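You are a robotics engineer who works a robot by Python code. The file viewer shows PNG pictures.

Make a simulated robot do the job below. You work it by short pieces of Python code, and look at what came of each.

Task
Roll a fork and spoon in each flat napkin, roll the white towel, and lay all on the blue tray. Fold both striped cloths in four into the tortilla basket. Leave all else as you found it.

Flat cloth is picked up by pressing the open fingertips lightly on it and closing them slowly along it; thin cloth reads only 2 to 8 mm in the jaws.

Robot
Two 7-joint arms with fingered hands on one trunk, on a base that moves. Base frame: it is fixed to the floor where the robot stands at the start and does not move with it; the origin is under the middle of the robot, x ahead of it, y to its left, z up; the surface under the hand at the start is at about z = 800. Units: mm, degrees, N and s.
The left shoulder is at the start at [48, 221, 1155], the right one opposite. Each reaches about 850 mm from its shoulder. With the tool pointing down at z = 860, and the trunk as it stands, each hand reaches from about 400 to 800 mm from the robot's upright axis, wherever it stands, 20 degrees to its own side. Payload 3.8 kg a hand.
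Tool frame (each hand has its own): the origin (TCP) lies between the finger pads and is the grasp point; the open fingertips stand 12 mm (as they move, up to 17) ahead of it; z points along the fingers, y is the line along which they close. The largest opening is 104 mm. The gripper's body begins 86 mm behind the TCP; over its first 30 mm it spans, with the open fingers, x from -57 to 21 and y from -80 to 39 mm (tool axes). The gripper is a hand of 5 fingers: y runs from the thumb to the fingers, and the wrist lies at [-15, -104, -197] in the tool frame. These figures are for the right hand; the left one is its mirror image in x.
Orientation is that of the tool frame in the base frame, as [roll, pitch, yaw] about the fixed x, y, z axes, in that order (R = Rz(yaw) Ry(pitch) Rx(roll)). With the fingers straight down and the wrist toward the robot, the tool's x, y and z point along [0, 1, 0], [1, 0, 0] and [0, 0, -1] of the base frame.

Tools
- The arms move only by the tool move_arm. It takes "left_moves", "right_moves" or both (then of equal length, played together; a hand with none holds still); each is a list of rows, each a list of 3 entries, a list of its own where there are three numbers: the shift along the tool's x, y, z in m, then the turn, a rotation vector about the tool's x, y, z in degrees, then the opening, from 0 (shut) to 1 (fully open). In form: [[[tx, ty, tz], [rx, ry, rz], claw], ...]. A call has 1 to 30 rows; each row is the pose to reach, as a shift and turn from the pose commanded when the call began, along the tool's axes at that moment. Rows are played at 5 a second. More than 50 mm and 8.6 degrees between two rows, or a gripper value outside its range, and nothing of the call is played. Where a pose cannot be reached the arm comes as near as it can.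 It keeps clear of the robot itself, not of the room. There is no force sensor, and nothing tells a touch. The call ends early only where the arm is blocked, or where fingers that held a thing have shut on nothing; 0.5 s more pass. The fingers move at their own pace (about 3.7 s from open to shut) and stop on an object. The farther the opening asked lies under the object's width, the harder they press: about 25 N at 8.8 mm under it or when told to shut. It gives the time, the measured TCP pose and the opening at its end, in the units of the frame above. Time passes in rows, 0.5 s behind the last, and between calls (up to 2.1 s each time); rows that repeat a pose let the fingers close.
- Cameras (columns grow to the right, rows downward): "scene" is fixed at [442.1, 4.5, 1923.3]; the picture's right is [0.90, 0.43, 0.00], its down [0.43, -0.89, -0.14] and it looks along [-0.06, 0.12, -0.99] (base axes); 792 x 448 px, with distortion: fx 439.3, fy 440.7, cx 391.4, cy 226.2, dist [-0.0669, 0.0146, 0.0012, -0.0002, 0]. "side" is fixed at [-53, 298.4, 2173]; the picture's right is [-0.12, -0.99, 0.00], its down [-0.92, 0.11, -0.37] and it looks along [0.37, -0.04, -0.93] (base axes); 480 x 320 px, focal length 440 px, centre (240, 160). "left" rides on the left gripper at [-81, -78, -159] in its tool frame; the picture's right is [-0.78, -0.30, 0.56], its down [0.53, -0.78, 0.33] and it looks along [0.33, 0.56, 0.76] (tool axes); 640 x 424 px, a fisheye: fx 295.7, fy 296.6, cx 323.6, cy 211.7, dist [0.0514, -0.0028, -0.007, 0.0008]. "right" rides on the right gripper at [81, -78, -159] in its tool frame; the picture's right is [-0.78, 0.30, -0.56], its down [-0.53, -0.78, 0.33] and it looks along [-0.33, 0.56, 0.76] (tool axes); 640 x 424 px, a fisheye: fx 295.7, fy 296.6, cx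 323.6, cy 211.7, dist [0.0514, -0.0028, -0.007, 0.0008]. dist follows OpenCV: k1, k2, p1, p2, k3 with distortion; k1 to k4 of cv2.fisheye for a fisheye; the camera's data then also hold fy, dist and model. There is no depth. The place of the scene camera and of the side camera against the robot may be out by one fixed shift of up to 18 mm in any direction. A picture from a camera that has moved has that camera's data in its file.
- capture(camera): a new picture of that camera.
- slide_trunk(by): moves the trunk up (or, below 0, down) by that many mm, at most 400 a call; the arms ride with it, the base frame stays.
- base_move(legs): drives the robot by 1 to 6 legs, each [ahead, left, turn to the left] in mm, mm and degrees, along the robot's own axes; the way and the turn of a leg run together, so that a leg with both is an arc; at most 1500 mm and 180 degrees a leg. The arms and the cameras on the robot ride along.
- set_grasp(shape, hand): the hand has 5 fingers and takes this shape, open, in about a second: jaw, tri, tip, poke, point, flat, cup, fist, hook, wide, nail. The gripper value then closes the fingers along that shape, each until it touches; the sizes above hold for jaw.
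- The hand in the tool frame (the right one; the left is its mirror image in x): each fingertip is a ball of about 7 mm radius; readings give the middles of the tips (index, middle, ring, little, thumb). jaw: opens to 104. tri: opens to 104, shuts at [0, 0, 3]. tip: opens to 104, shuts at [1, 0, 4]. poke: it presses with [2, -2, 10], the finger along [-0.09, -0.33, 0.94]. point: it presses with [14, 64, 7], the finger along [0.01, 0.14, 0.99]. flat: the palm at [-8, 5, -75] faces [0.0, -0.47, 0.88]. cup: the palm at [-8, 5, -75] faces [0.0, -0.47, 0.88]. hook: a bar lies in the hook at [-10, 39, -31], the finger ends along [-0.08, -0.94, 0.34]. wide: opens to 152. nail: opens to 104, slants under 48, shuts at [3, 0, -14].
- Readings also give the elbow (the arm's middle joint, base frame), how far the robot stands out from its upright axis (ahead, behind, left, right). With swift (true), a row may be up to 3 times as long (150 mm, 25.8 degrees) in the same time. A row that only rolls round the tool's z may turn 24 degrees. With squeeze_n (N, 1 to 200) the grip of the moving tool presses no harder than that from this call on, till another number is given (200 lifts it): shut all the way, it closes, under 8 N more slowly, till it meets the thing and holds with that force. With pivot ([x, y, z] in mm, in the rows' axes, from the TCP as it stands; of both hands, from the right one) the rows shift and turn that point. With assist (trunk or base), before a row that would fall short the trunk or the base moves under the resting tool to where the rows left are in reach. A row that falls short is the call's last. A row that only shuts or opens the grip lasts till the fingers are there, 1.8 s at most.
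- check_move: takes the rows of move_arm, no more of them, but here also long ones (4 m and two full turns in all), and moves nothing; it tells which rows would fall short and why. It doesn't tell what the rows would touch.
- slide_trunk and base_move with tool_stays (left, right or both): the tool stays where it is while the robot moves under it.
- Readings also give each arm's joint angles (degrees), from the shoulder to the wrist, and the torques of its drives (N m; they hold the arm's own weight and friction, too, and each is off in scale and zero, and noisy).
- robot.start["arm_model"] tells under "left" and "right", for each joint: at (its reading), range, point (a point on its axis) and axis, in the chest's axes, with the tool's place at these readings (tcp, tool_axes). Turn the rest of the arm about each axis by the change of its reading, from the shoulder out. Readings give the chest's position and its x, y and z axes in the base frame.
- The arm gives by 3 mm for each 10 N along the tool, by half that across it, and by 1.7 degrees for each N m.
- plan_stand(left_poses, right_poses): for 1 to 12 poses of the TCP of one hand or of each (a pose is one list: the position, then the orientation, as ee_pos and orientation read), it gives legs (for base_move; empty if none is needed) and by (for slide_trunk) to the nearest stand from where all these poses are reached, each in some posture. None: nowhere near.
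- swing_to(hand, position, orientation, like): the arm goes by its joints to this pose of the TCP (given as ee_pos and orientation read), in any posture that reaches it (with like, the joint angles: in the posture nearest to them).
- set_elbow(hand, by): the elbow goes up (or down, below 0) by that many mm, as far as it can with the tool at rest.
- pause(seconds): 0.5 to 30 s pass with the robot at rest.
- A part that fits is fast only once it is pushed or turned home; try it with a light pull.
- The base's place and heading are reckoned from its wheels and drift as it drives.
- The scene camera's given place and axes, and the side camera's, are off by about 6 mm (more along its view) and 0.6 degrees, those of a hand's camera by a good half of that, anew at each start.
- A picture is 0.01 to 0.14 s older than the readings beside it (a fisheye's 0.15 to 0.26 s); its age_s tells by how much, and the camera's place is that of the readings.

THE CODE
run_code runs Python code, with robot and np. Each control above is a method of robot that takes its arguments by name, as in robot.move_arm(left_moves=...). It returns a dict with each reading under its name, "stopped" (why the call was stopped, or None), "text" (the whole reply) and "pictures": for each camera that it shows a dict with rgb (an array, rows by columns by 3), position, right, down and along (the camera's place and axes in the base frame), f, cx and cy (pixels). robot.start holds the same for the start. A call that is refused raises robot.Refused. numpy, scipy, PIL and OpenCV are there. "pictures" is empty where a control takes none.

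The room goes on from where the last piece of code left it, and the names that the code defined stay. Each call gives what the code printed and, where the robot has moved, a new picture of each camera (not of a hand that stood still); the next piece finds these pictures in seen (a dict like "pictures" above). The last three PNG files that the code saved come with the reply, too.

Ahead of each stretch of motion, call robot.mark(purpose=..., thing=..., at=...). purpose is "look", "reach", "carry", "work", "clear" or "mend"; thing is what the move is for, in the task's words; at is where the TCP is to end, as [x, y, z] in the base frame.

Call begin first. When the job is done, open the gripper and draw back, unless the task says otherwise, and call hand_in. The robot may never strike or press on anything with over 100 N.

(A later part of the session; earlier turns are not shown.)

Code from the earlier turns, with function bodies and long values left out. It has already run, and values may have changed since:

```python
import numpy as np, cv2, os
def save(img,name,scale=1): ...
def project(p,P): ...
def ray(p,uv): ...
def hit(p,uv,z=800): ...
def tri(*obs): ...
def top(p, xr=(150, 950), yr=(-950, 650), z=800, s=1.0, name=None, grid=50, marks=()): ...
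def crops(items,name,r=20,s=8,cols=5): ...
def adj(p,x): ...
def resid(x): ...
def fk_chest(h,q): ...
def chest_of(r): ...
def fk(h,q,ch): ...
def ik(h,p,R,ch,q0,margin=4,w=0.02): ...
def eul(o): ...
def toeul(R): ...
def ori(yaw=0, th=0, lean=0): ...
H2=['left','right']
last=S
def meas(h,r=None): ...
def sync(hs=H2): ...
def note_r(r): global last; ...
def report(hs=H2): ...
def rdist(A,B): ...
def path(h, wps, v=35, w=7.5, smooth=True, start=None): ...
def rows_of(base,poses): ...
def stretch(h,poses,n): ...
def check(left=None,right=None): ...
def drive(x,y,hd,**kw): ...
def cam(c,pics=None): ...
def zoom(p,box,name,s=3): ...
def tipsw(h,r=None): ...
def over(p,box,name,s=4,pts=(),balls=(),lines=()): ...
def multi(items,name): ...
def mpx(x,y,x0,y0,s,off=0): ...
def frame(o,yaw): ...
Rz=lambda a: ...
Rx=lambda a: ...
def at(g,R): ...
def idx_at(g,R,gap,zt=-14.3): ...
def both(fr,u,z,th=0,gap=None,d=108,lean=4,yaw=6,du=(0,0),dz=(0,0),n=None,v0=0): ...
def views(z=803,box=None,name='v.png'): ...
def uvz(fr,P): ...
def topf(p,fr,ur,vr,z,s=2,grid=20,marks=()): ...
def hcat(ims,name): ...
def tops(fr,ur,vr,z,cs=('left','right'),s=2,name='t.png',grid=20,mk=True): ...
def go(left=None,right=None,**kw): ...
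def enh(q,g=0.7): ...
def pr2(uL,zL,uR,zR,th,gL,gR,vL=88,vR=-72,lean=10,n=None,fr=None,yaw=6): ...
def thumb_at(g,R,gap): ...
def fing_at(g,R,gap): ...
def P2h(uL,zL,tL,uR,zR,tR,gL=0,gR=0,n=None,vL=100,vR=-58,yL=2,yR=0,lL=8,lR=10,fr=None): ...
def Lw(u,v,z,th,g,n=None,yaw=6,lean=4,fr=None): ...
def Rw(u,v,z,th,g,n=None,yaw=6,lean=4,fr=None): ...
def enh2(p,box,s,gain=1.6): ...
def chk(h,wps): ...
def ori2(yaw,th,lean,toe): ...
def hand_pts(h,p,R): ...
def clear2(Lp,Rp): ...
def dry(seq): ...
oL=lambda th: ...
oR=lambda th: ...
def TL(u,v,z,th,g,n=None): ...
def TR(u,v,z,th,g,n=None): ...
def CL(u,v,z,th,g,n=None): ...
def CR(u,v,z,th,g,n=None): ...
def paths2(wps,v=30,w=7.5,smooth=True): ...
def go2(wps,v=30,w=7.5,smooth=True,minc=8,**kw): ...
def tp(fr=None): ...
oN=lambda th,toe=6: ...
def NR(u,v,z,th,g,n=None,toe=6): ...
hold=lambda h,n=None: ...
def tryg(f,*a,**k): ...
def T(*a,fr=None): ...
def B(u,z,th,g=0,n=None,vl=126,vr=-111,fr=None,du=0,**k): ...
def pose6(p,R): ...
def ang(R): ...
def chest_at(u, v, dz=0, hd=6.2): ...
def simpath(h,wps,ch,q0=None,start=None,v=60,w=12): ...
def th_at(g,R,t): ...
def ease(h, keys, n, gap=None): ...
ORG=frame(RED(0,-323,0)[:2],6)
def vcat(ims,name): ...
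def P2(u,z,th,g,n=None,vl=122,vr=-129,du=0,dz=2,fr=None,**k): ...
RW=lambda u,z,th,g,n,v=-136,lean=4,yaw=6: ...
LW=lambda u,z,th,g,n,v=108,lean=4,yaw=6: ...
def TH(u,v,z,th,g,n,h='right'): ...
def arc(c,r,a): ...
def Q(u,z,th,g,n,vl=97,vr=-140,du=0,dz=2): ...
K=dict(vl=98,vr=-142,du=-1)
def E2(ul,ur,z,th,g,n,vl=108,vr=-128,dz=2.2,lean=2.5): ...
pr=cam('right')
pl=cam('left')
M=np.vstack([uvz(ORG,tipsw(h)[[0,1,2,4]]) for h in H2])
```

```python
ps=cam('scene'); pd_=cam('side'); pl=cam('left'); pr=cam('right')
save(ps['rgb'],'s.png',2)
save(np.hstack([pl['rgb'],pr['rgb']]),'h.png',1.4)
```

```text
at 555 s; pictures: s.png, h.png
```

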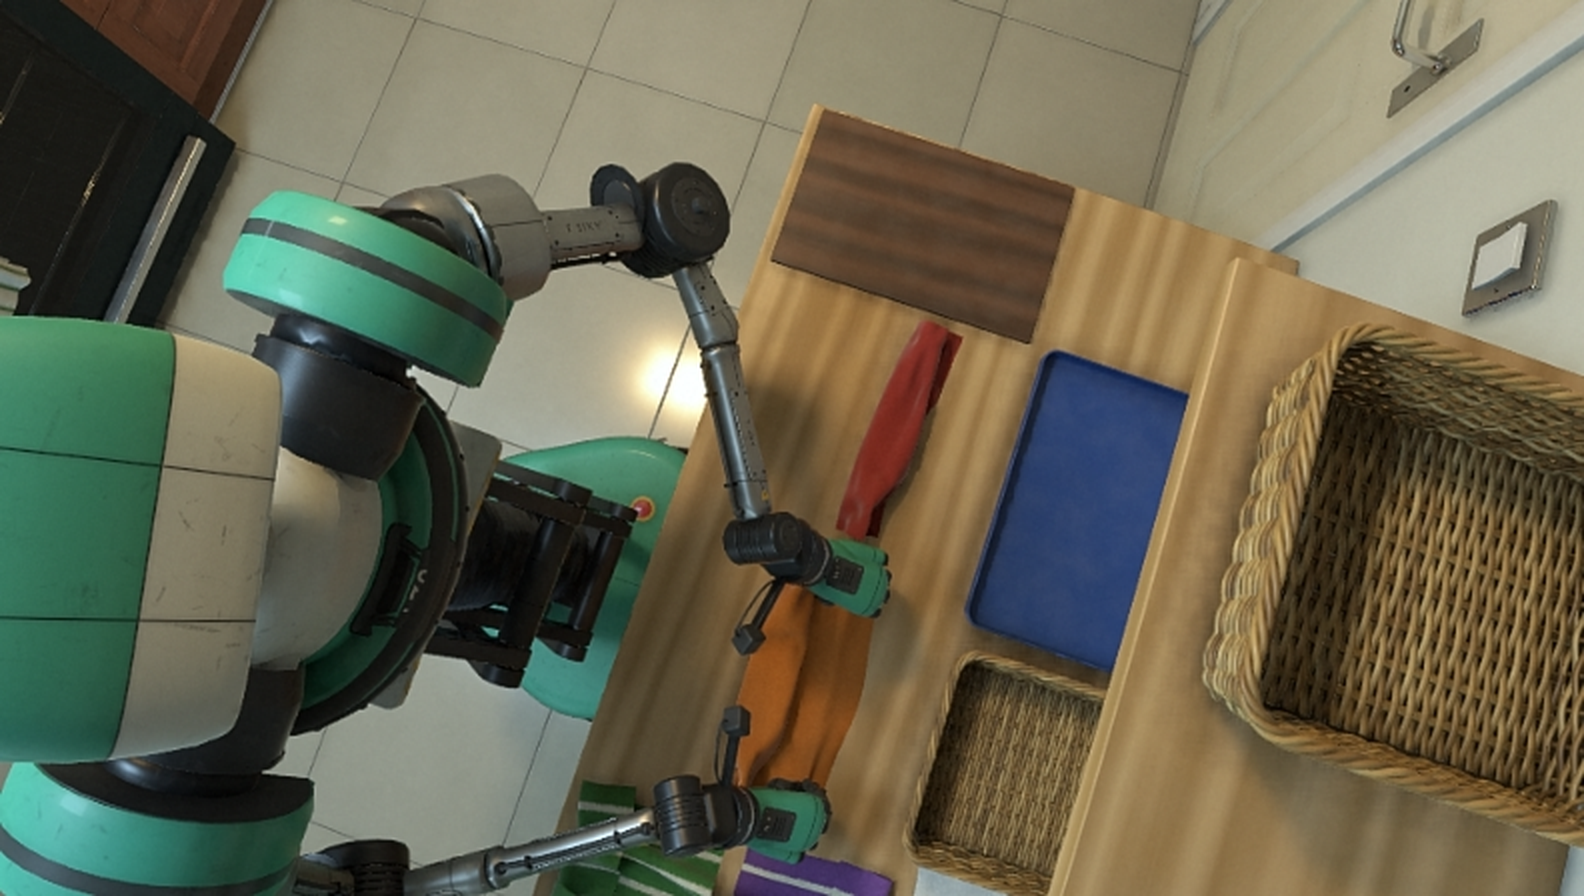

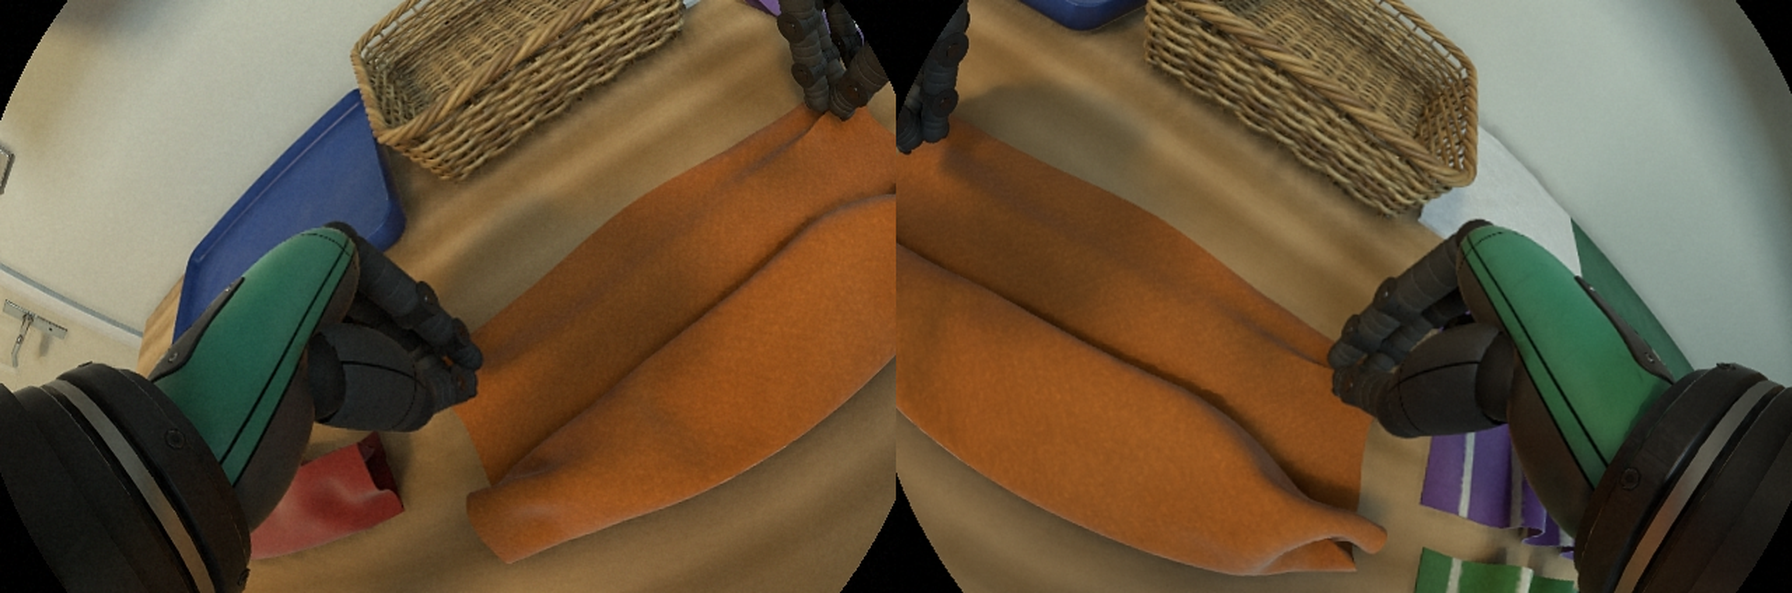

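```python
tops(ORG,(90,310),(-210,180),803,s=2.2)
report()
tp(ORG)
```

```text
left t 552.2 pos [ 5.172e+02 -4.000e-01  8.326e+02] err [-0.   0.2  0.6] rot err [ 0.1  0.2 -0. ] gap 0.0 
   q [34.5, 41.7, -69.1, 103.3, 7.9, -59.6, 72.0] elb [182.8, 248.1, 1099.0] 
   tq [11.72, 3.04, 6.17, 3.97, -0.59, 0.27, -0.07] 
   tips [[-6.6, 5.6, 5.4], [10.9, 3.8, 4.5], [28.2, 3.3, 0.1], [42.4, 5.5, -12.3], [0.7, -5.7, 4.4]]
right t 552.2 pos [ 560.5 -235.5  834.1] err [-0.5 -0.2 -0.1] rot err [ 0.  -0.1  0.2] gap 0.0 
   q [11.2, 25.6, -34.9, 100.6, 2.1, -59.6, 42.7] elb [192.8, -481.9, 1028.8] 
   tq [7.01, 0.98, 4.33, 3.82, -0.47, 0.16, -0.01] 
   tips [[5.7, 7.9, 4.0], [-10.3, 8.0, 3.8], [-27.6, 3.2, 0.5], [-41.8, 4.9, -12.2], [-0.5, -4.5, 3.5]]
left [[218.9, 102.3, 827.9], [217.1, 119.9, 827.9], [216.4, 137.3, 831.5], [207.6, 109.7, 827.8]]
right [[239.6, -123.3, 830.9], [239.8, -139.3, 830.4], [234.9, -156.7, 832.6], [227.3, -129.5, 830.3]]
at 555 s; pictures: t.png
```

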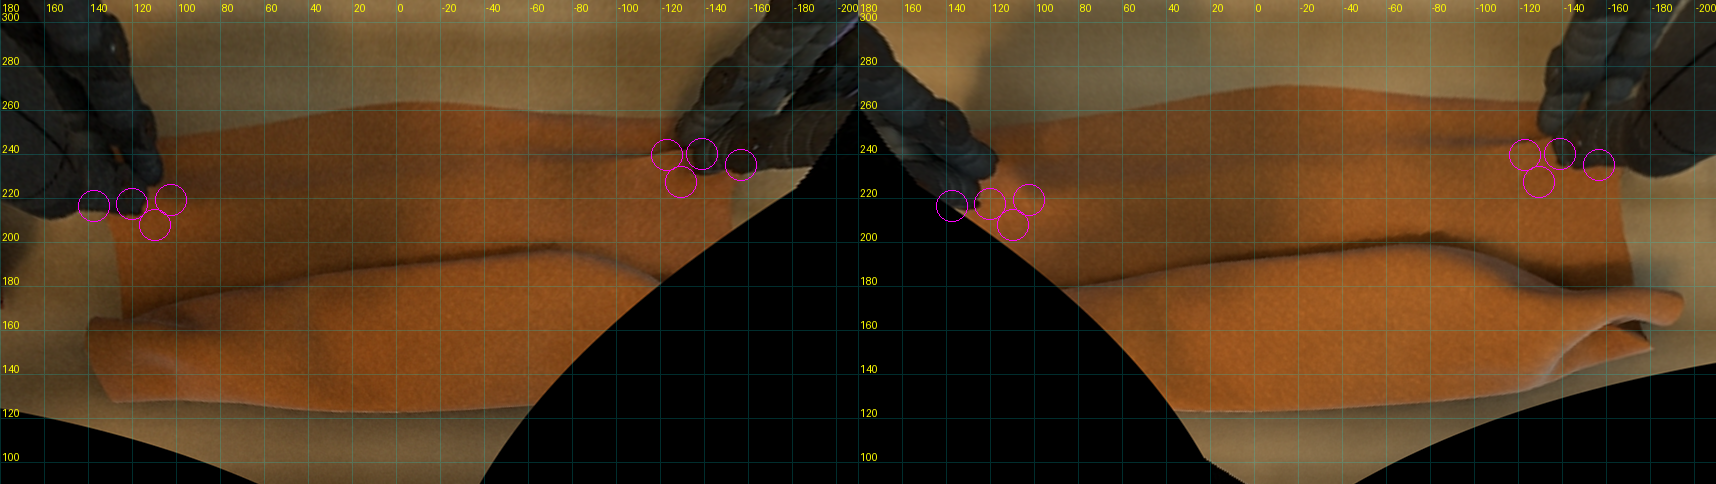

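```python
robot.mark(purpose="reach",thing="orange napkin",at=ORG(212,106,809).tolist())
go2([E2(212,227,824,1,46,6,vl=104,vr=-128,lean=2),E2(212,227,814,0,46,2,vl=104,vr=-128,lean=2),E2(212,227,808.6,0,46,3,vl=104,vr=-128,lean=2)],squeeze_n=4,quiet=True)
tp(ORG); report()
tops(ORG,(90,310),(-210,180),803,s=2.2)
```

```text
left [[241.9, 98.9, 805.9], [241.7, 115.9, 805.8], [243.7, 132.3, 808.9], [180.8, 105.0, 806.5]]
right [[257.8, -121.3, 808.9], [257.5, -138.8, 809.3], [259.5, -154.8, 811.9], [196.2, -127.3, 809.9]]
left t 557.1 pos [516.4  -4.8 809.9] err [-0.3  0.8  1.3] rot err [-0.2  0.1 -0.2] gap 45.2 
   q [34.9, 38.8, -69.5, 98.2, 11.6, -58.9, 69.3] elb [190.1, 235.9, 1093.0] 
   tq [11.08, 1.99, 5.71, 4.15, -0.62, 0.17, 0.02] 
   tips [[-5.7, 30.2, 4.2], [11.3, 29.9, 3.6], [27.6, 31.8, -0.1], [42.4, 32.2, -12.4], [0.2, -31.0, 3.4]]
right t 557.1 pos [ 556.3 -234.1  812.4] err [0.4 0.7 1.6] rot err [ 0.2 -0.1  0.2] gap 45.2 
   q [12.6, 24.0, -35.6, 96.3, 4.4, -60.4, 41.1] elb [199.1, -473.9, 1028.0] 
   tq [5.02, 1.18, 3.24, 3.19, -0.41, -0.03, 0.06] 
   tips [[5.8, 30.3, 3.8], [-11.7, 30.0, 2.7], [-27.6, 31.9, -0.5], [-43.7, 33.5, -12.5], [0.1, -31.3, 2.5]]
at 557 s; pictures: scene, right, left, side, t.png
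```

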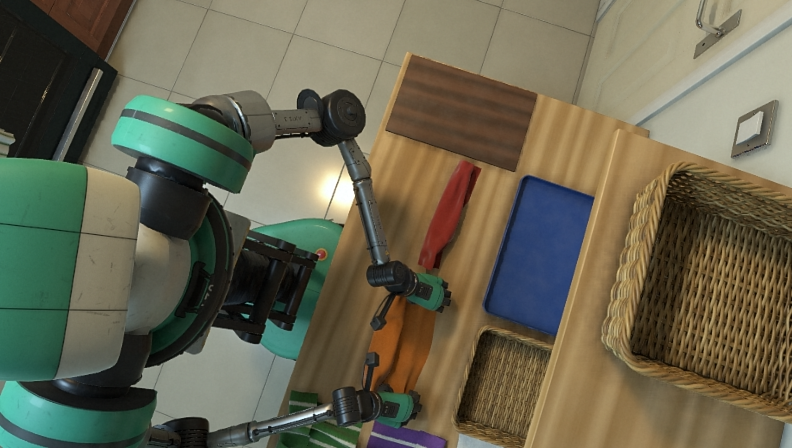

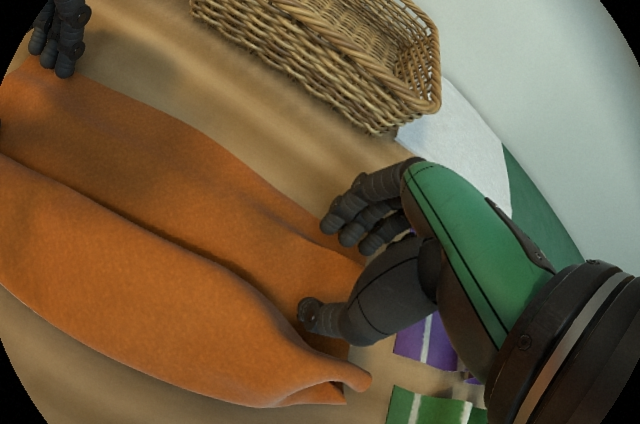

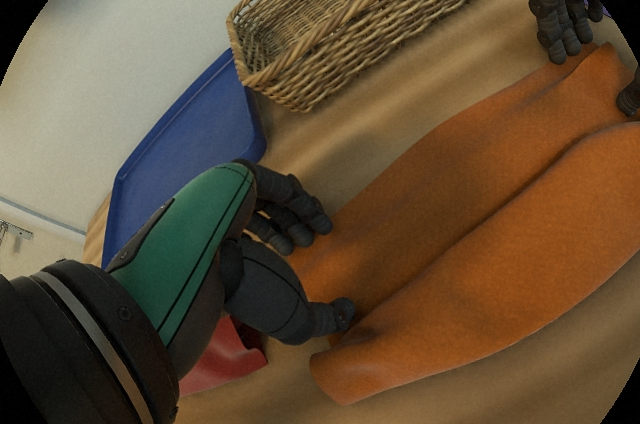

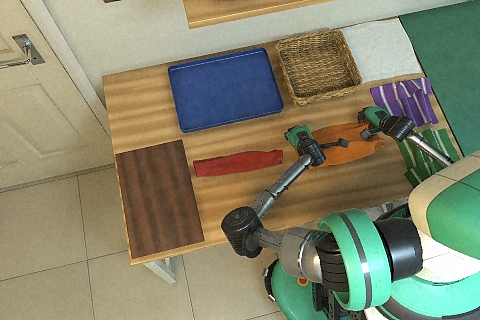

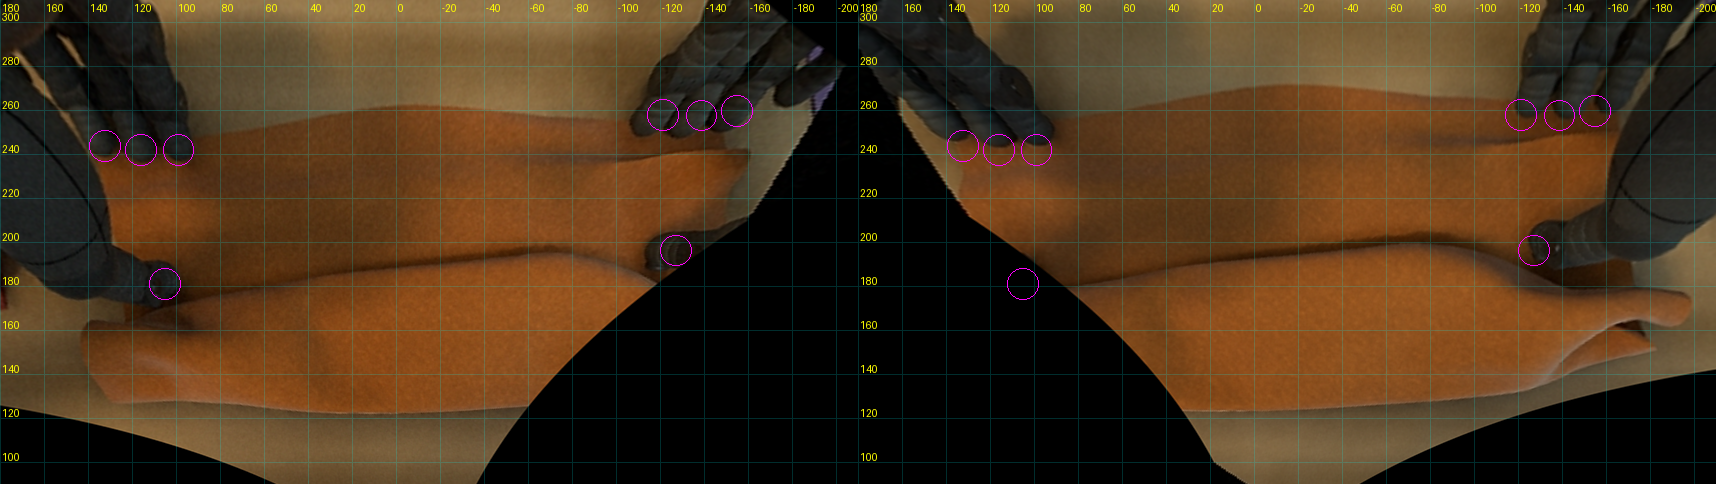

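```python
robot.mark(purpose="work",thing="orange napkin",at=ORG(208,104,828).tolist())
go2([E2(212,227,808.8,2,0,1,vl=104,vr=-128,lean=2),E2(212,227,808.8,2,0,5,vl=104,vr=-128,lean=2)],squeeze_n=4,quiet=True)
tp(ORG); print(last['left_finger_gap'],last['right_finger_gap'])
views()
```

```text
left [[216.1, 97.3, 805.7], [217.2, 115.2, 805.8], [215.4, 132.1, 808.5], [200.4, 104.8, 806.6]]
right [[232.2, -119.1, 809.1], [238.0, -137.1, 808.1], [227.5, -154.0, 812.3], [213.7, -126.1, 808.2]]
0.0 1.5
at 559 s; pictures: scene, right, left, side, v.png
```

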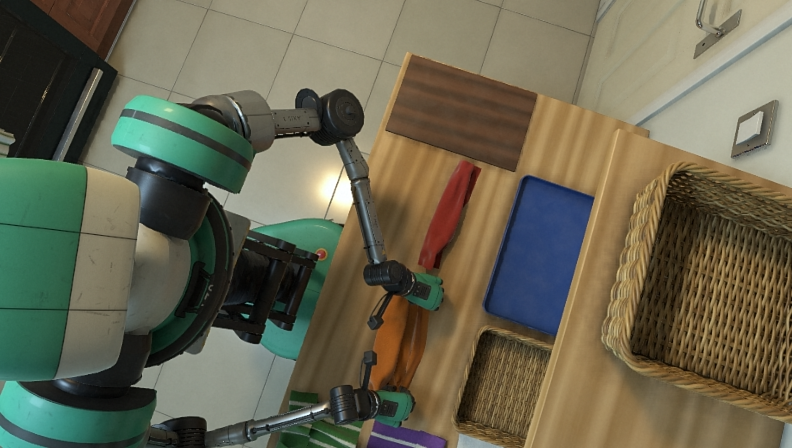

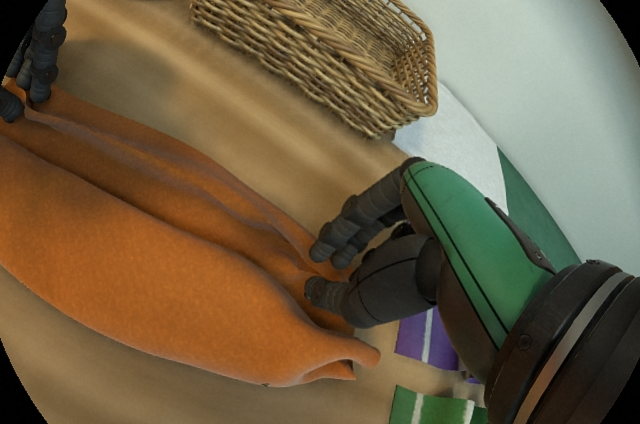

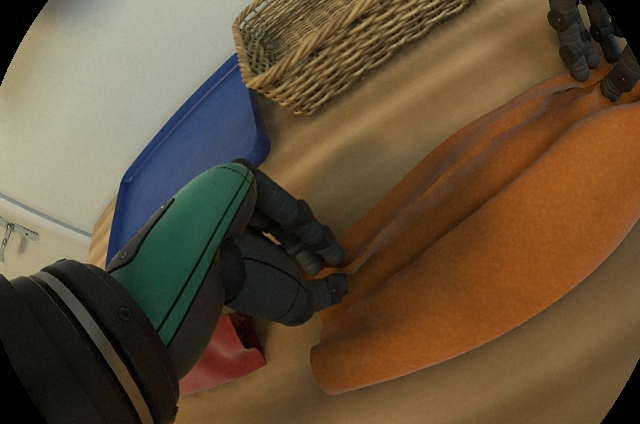

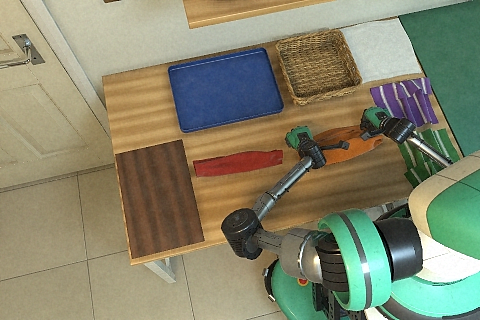

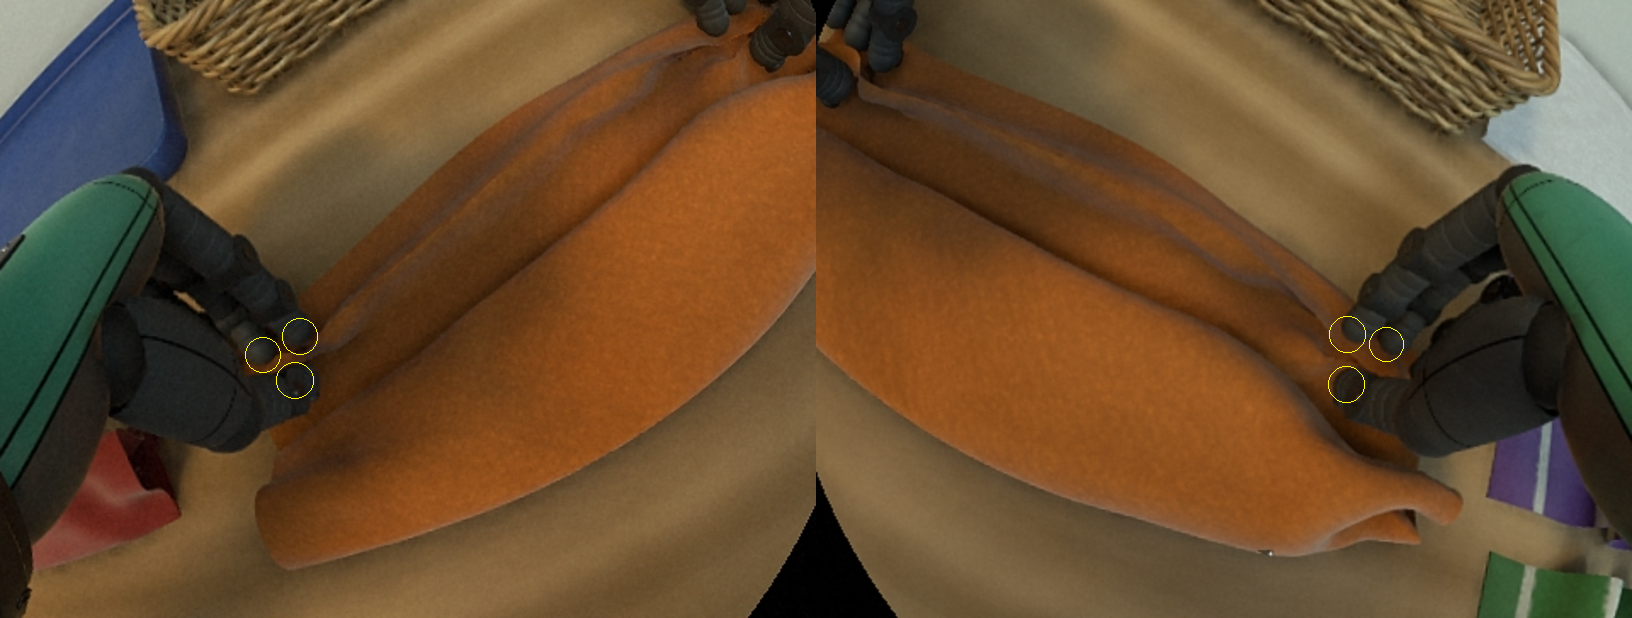

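```python
go2([E2(212,227,809,2,0,2,vl=104,vr=-128,lean=2),E2(212,227,812,3,0,2,vl=104,vr=-128,lean=2),E2(208,223,828,6,0,3,vl=104,vr=-128,lean=2)],squeeze_n=8,quiet=True)
tp(ORG); print(last['left_finger_gap'],last['right_finger_gap'])
pl,pr=views()
zoom(pr,(180,300,400,424),'z.png',5)
```

```text
left [[210.9, 97.8, 825.8], [207.9, 115.4, 824.4], [208.2, 133.6, 827.1], [198.4, 104.2, 824.3]]
right [[227.5, -121.0, 825.9], [224.8, -138.7, 826.5], [222.7, -154.6, 828.5], [221.0, -129.2, 827.2]]
0.0 0.0
at 562 s; pictures: scene, right, left, side, v.png, z.png
```

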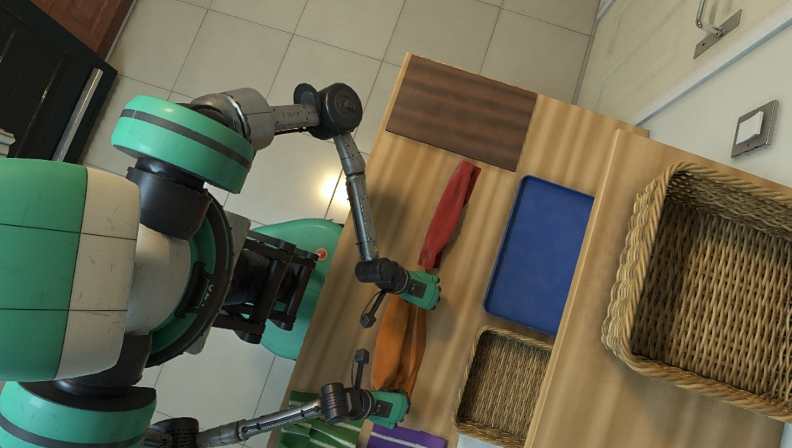

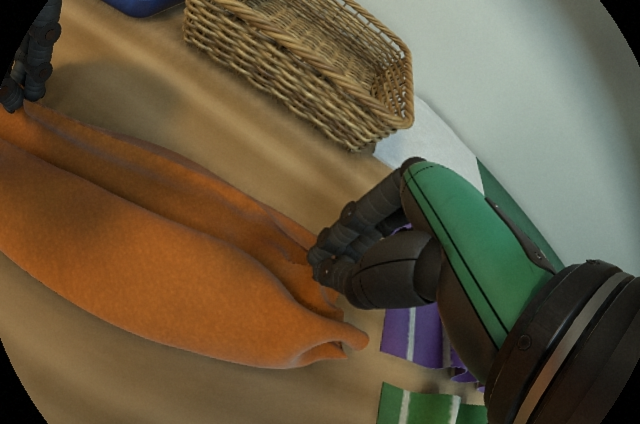

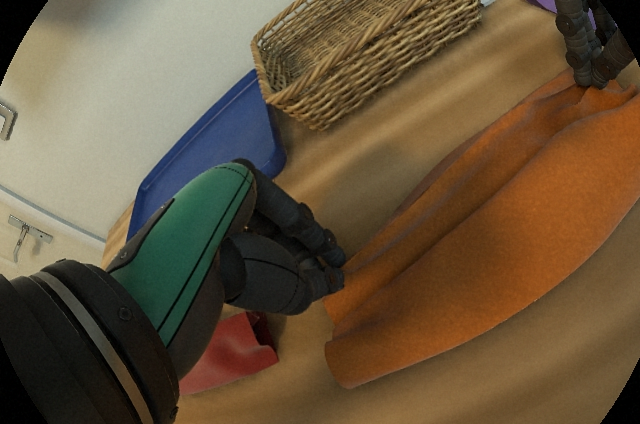

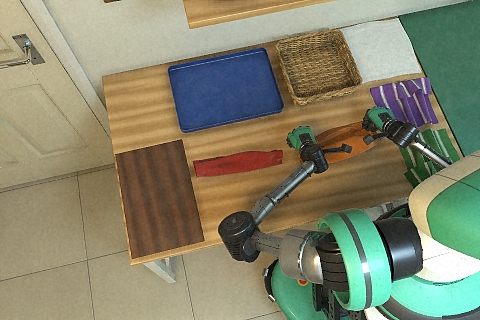

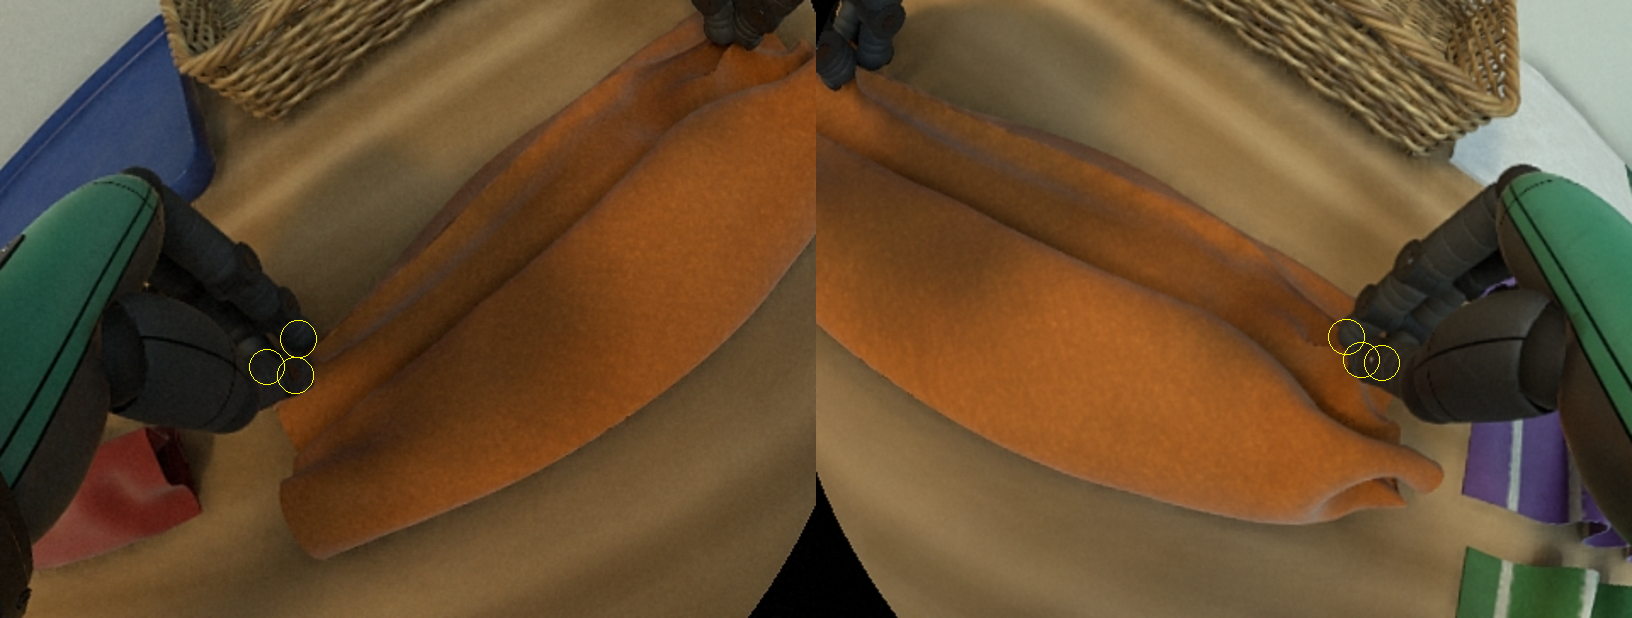

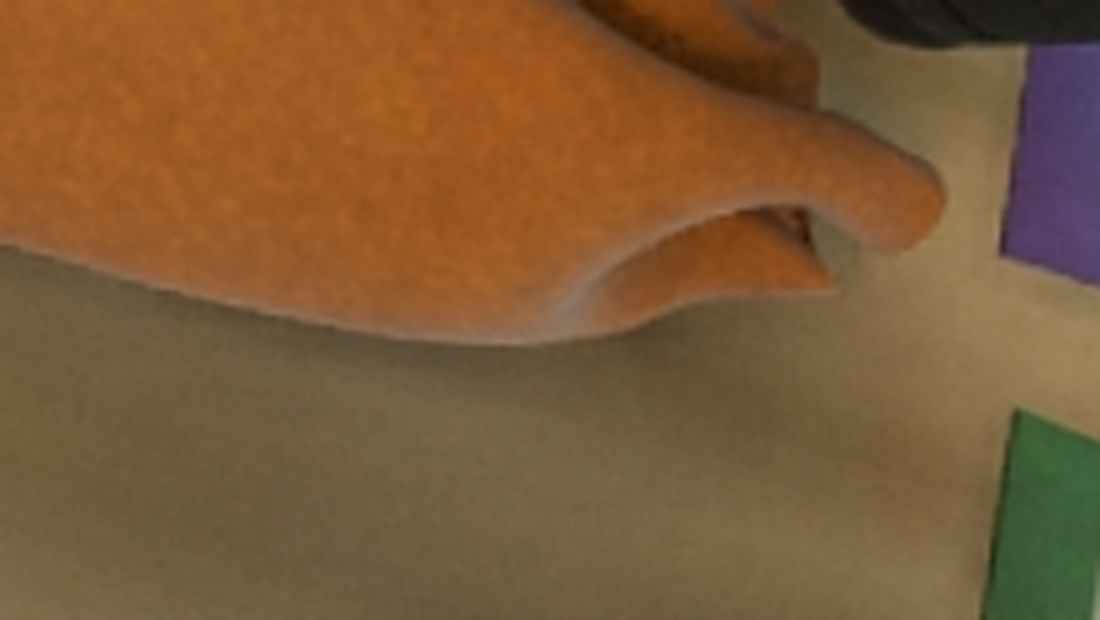

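```python
go2([E2(198,211,843,10,0,3,vl=106,vr=-130,lean=2),E2(180,192,853,16,0,3,vl=107,vr=-131,lean=2)],squeeze_n=8,quiet=True)
tp(ORG); print(last['left_finger_gap'],last['right_finger_gap'])
pl,pr=views()
```

```text
left [[183.1, 100.8, 851.7], [180.3, 118.3, 849.8], [180.2, 136.5, 852.5], [171.0, 107.2, 848.1]]
right [[194.5, -124.0, 852.8], [196.5, -141.0, 851.5], [196.4, -158.0, 854.8], [186.3, -131.8, 850.6]]
0.0 0.0
at 565 s; pictures: scene, right, left, side, v.png
```

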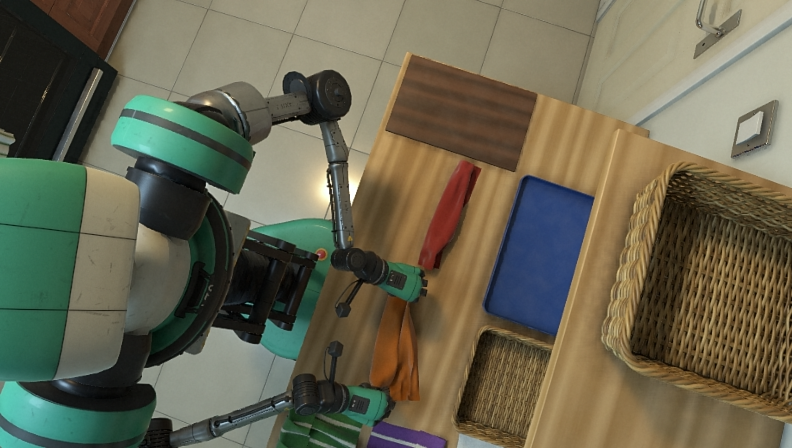

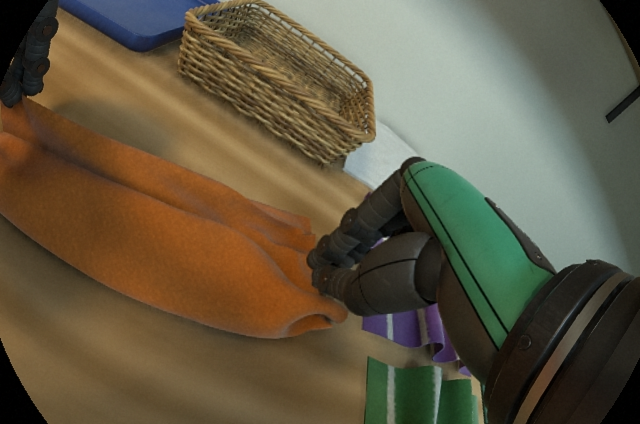

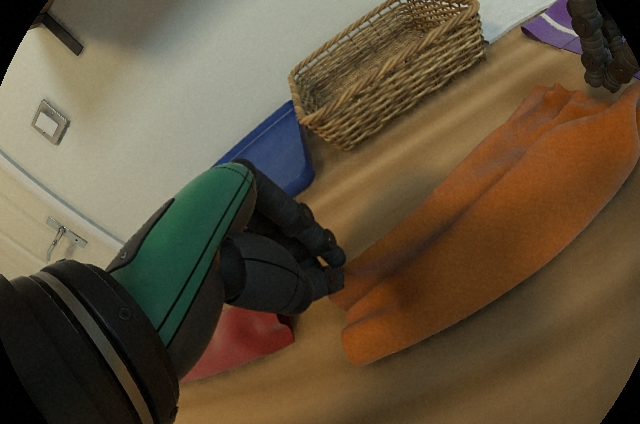

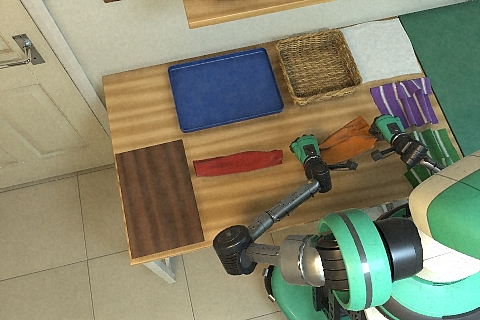

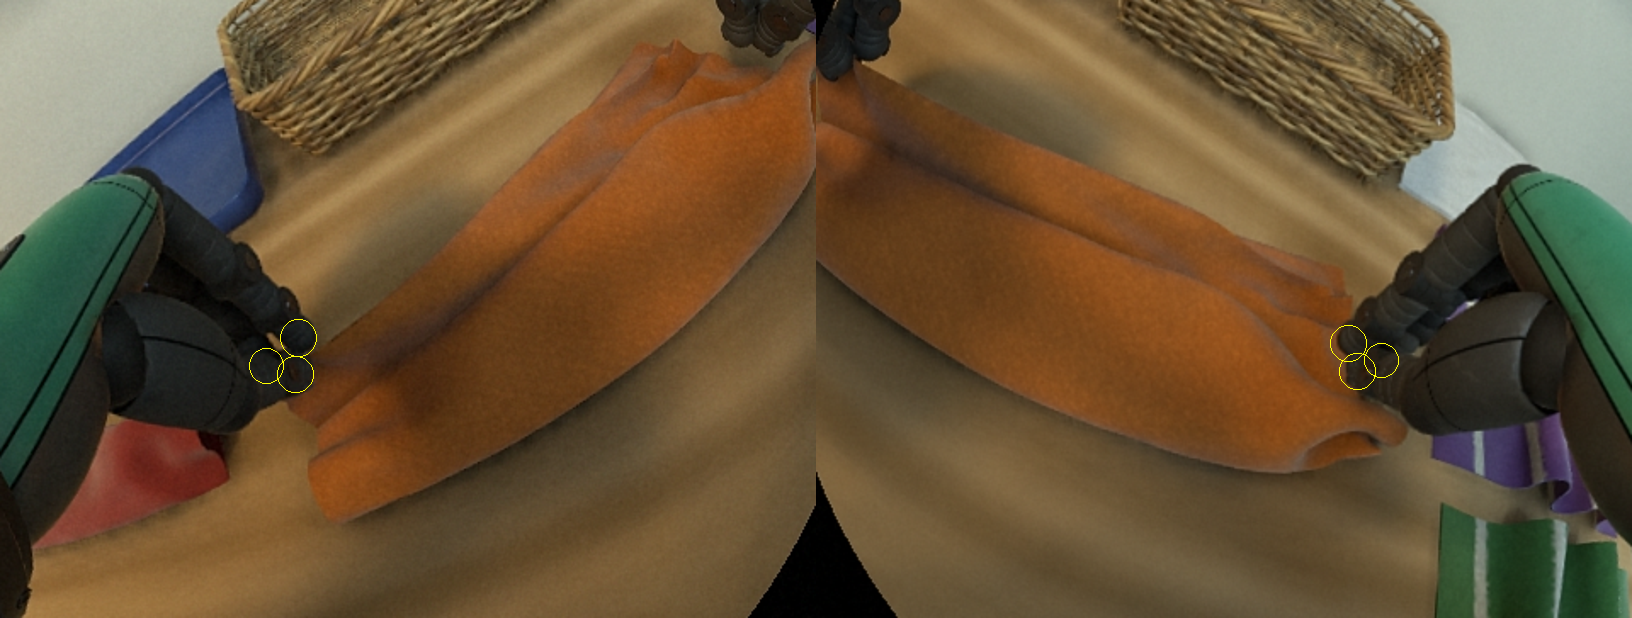

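```python
ps=cam('scene'); pd_=cam('side')
M=np.vstack([uvz(ORG,tipsw(h)[[0,1,2,4]]) for h in H2])
hcat([topf(q,ORG,(100,310),(-210,20),806,2.6,20,M) for q in (pl,pr,ps)],'t.png')
hcat([enh2(pl,(470,60,640,200),5),enh2(pr,(190,170,380,350),4)],'z.png')
```

```text
at 567 s; pictures: t.png, z.png
```

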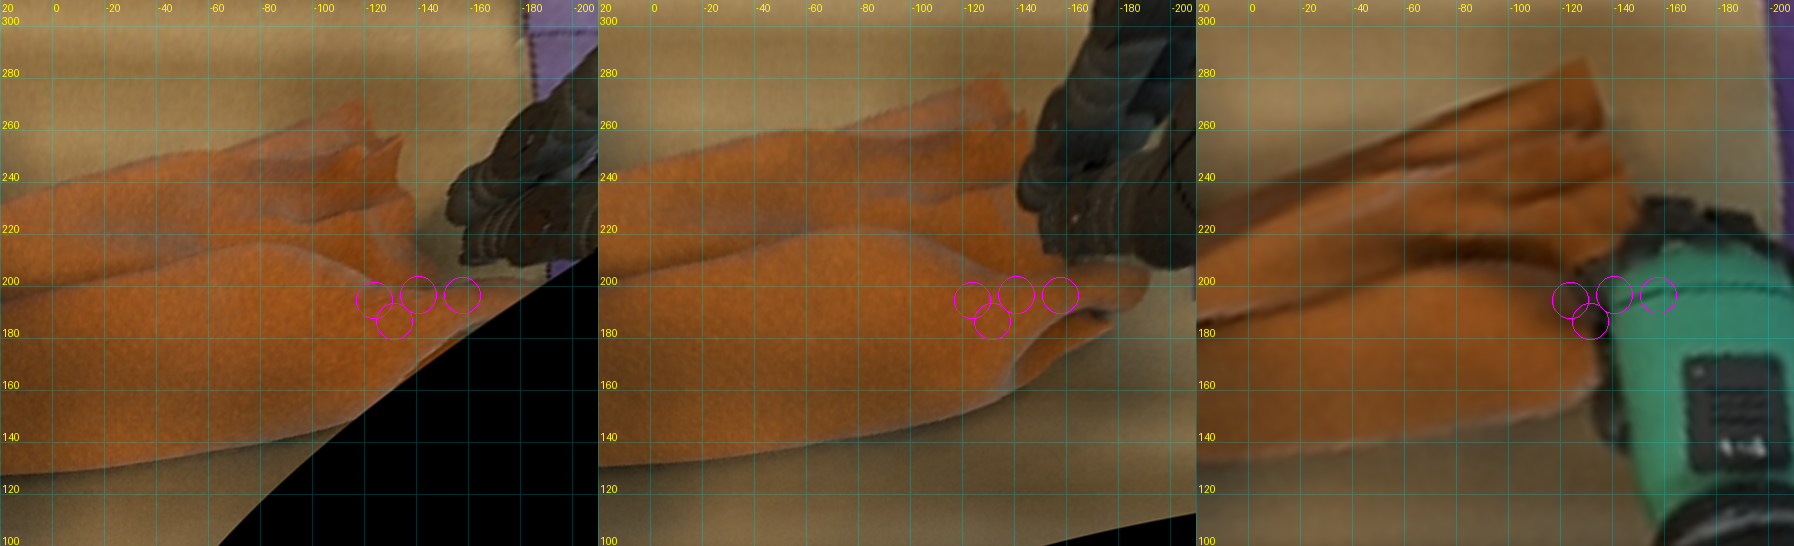

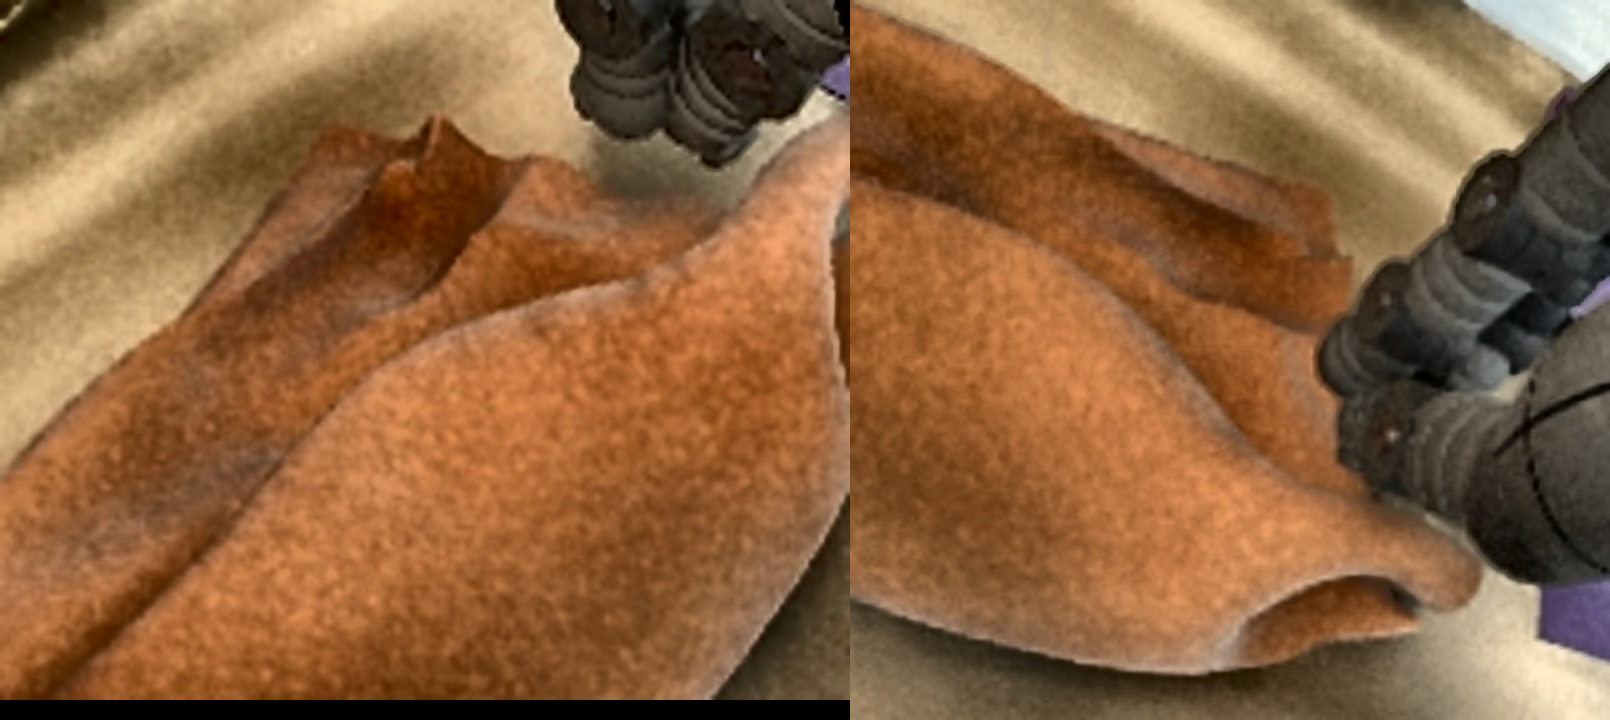

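```python
robot.mark(purpose="mend",thing="orange napkin",at=ORG(257,-112,811).tolist())
go(None,path('right',[RW(235,850,8,22,3,v=-120,lean=2),RW(256,832,2,36,3,v=-113,lean=2),RW(257,817,0,36,2,v=-112,lean=2),RW(257,811.6,0,36,3,v=-112,lean=2)]),squeeze_n=5,quiet=True)
tp(ORG); report(['right'])
pl=cam('left'); pr=cam('right')
hcat([enh2(pl,(470,40,640,200),5),enh2(pr,(220,170,420,350),4)],'z.png')
```

```text
left [[183.4, 100.8, 851.5], [180.6, 118.4, 849.5], [180.5, 136.6, 852.3], [171.3, 107.2, 847.9]]
right [[282.4, -104.1, 808.4], [282.3, -121.5, 808.2], [282.0, -139.5, 810.8], [230.3, -110.8, 809.5]]
right t 570.1 pos [ 584.1 -214.7  812.5] err [0.  1.1 0.9] rot err [ 0.2 -0.1 -0.1] gap 34.2 
   q [17.7, 19.3, -36.3, 88.8, 4.0, -59.8, 40.0] elb [220.8, -447.9, 1029.0] 
   tq [6.9, 0.18, 3.31, 2.92, -0.35, 0.05, -0.03] 
   tips [[6.7, 25.2, 4.4], [-10.7, 25.2, 3.9], [-28.5, 24.9, 0.6], [-43.7, 28.3, -12.2], [0.0, -26.9, 3.0]]
at 570 s; pictures: scene, right, side, z.png
```

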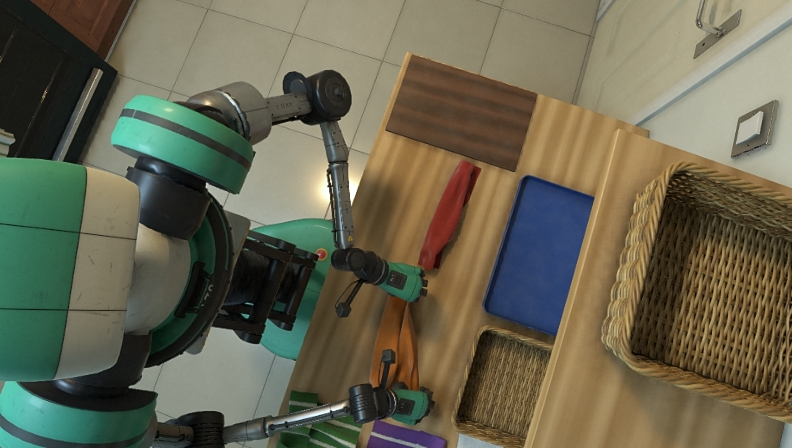

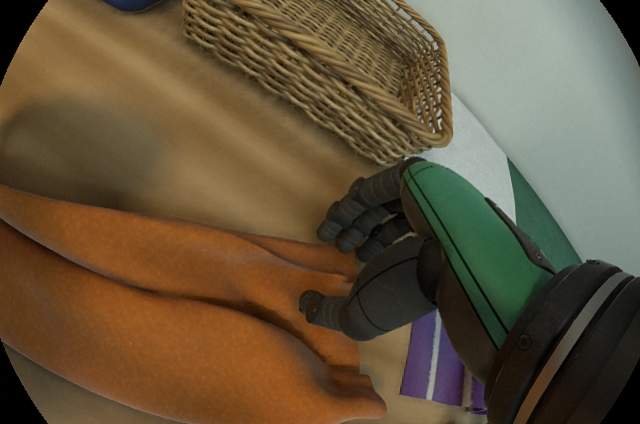

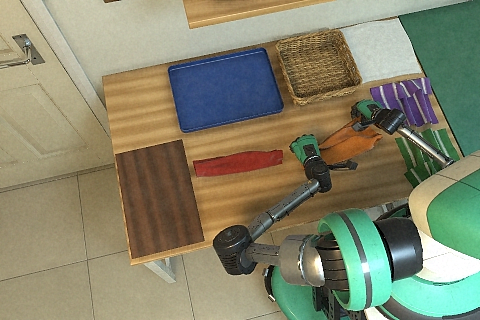

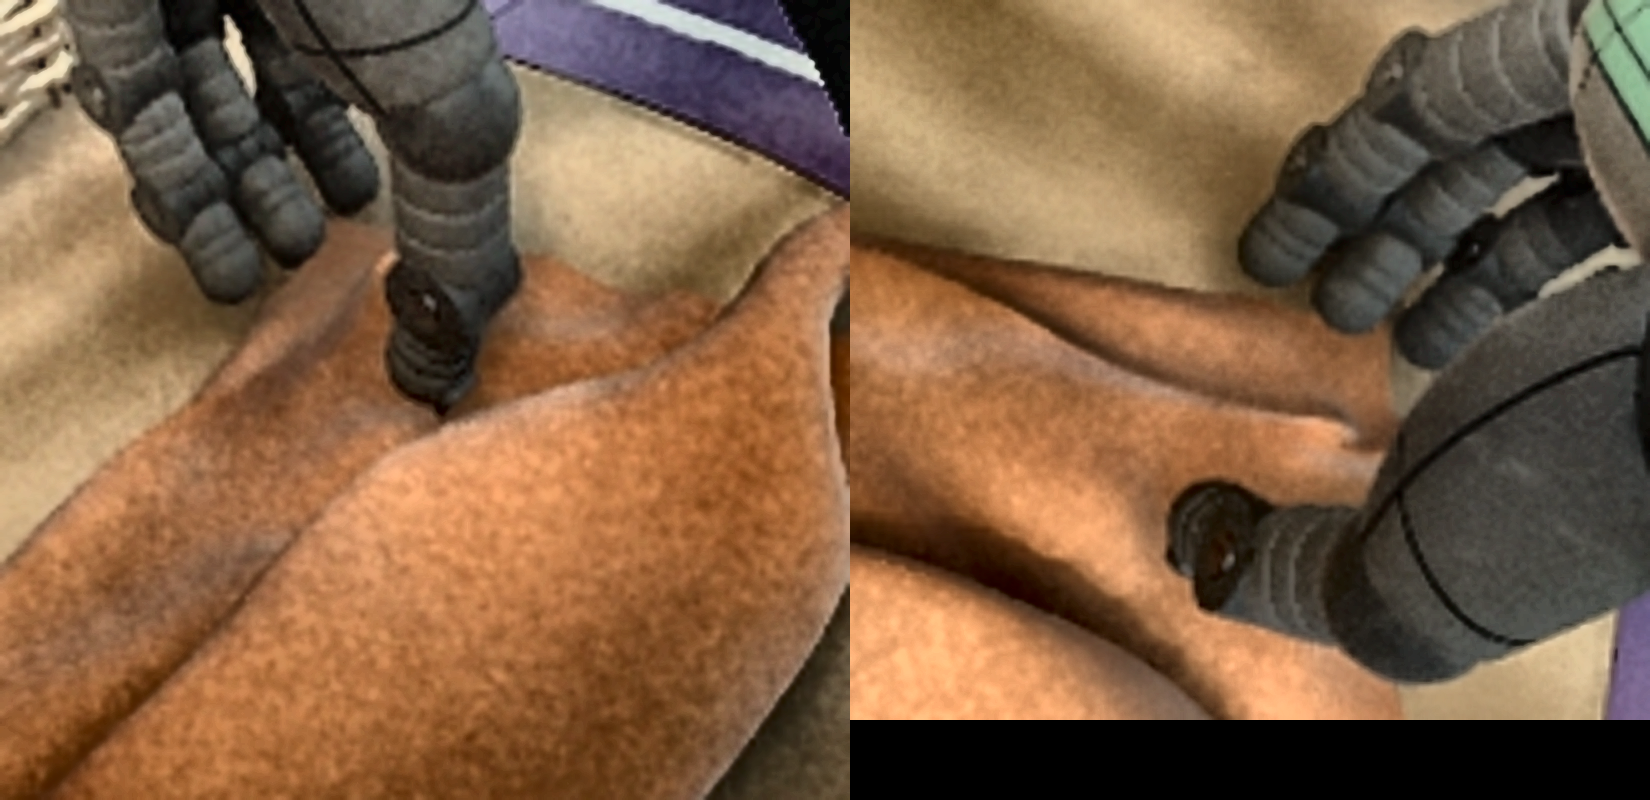

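```python
go(None,path('right',[RW(256,811.4,1,0,1,v=-112,lean=2),RW(256,811.4,1,0,5,v=-112,lean=2)]),squeeze_n=5,quiet=True)
print(last['right_finger_gap']); tp(ORG)
go(None,path('right',[RW(256,811.6,1,0,2,v=-112,lean=2),RW(255,815,2,0,2,v=-112,lean=2),RW(244,833,7,0,3,v=-114,lean=2),RW(222,850,12,0,3,v=-118,lean=2)]),squeeze_n=9,quiet=True)
print(last['right_finger_gap']); tp(ORG)
pl,pr=views()
```

```text
0.0
left [[183.1, 100.9, 851.7], [180.3, 118.4, 849.7], [180.2, 136.6, 852.5], [171.0, 107.3, 848.1]]
right [[259.7, -102.9, 810.2], [258.5, -120.7, 809.5], [255.2, -138.5, 812.0], [246.8, -110.7, 809.5]]
0.0
left [[183.4, 100.8, 851.7], [180.6, 118.4, 849.7], [180.5, 136.6, 852.5], [171.3, 107.2, 848.1]]
right [[227.0, -109.3, 846.3], [224.5, -128.2, 846.3], [221.8, -145.1, 848.5], [215.5, -116.6, 845.2]]
at 574 s; pictures: scene, right, side, v.png
```

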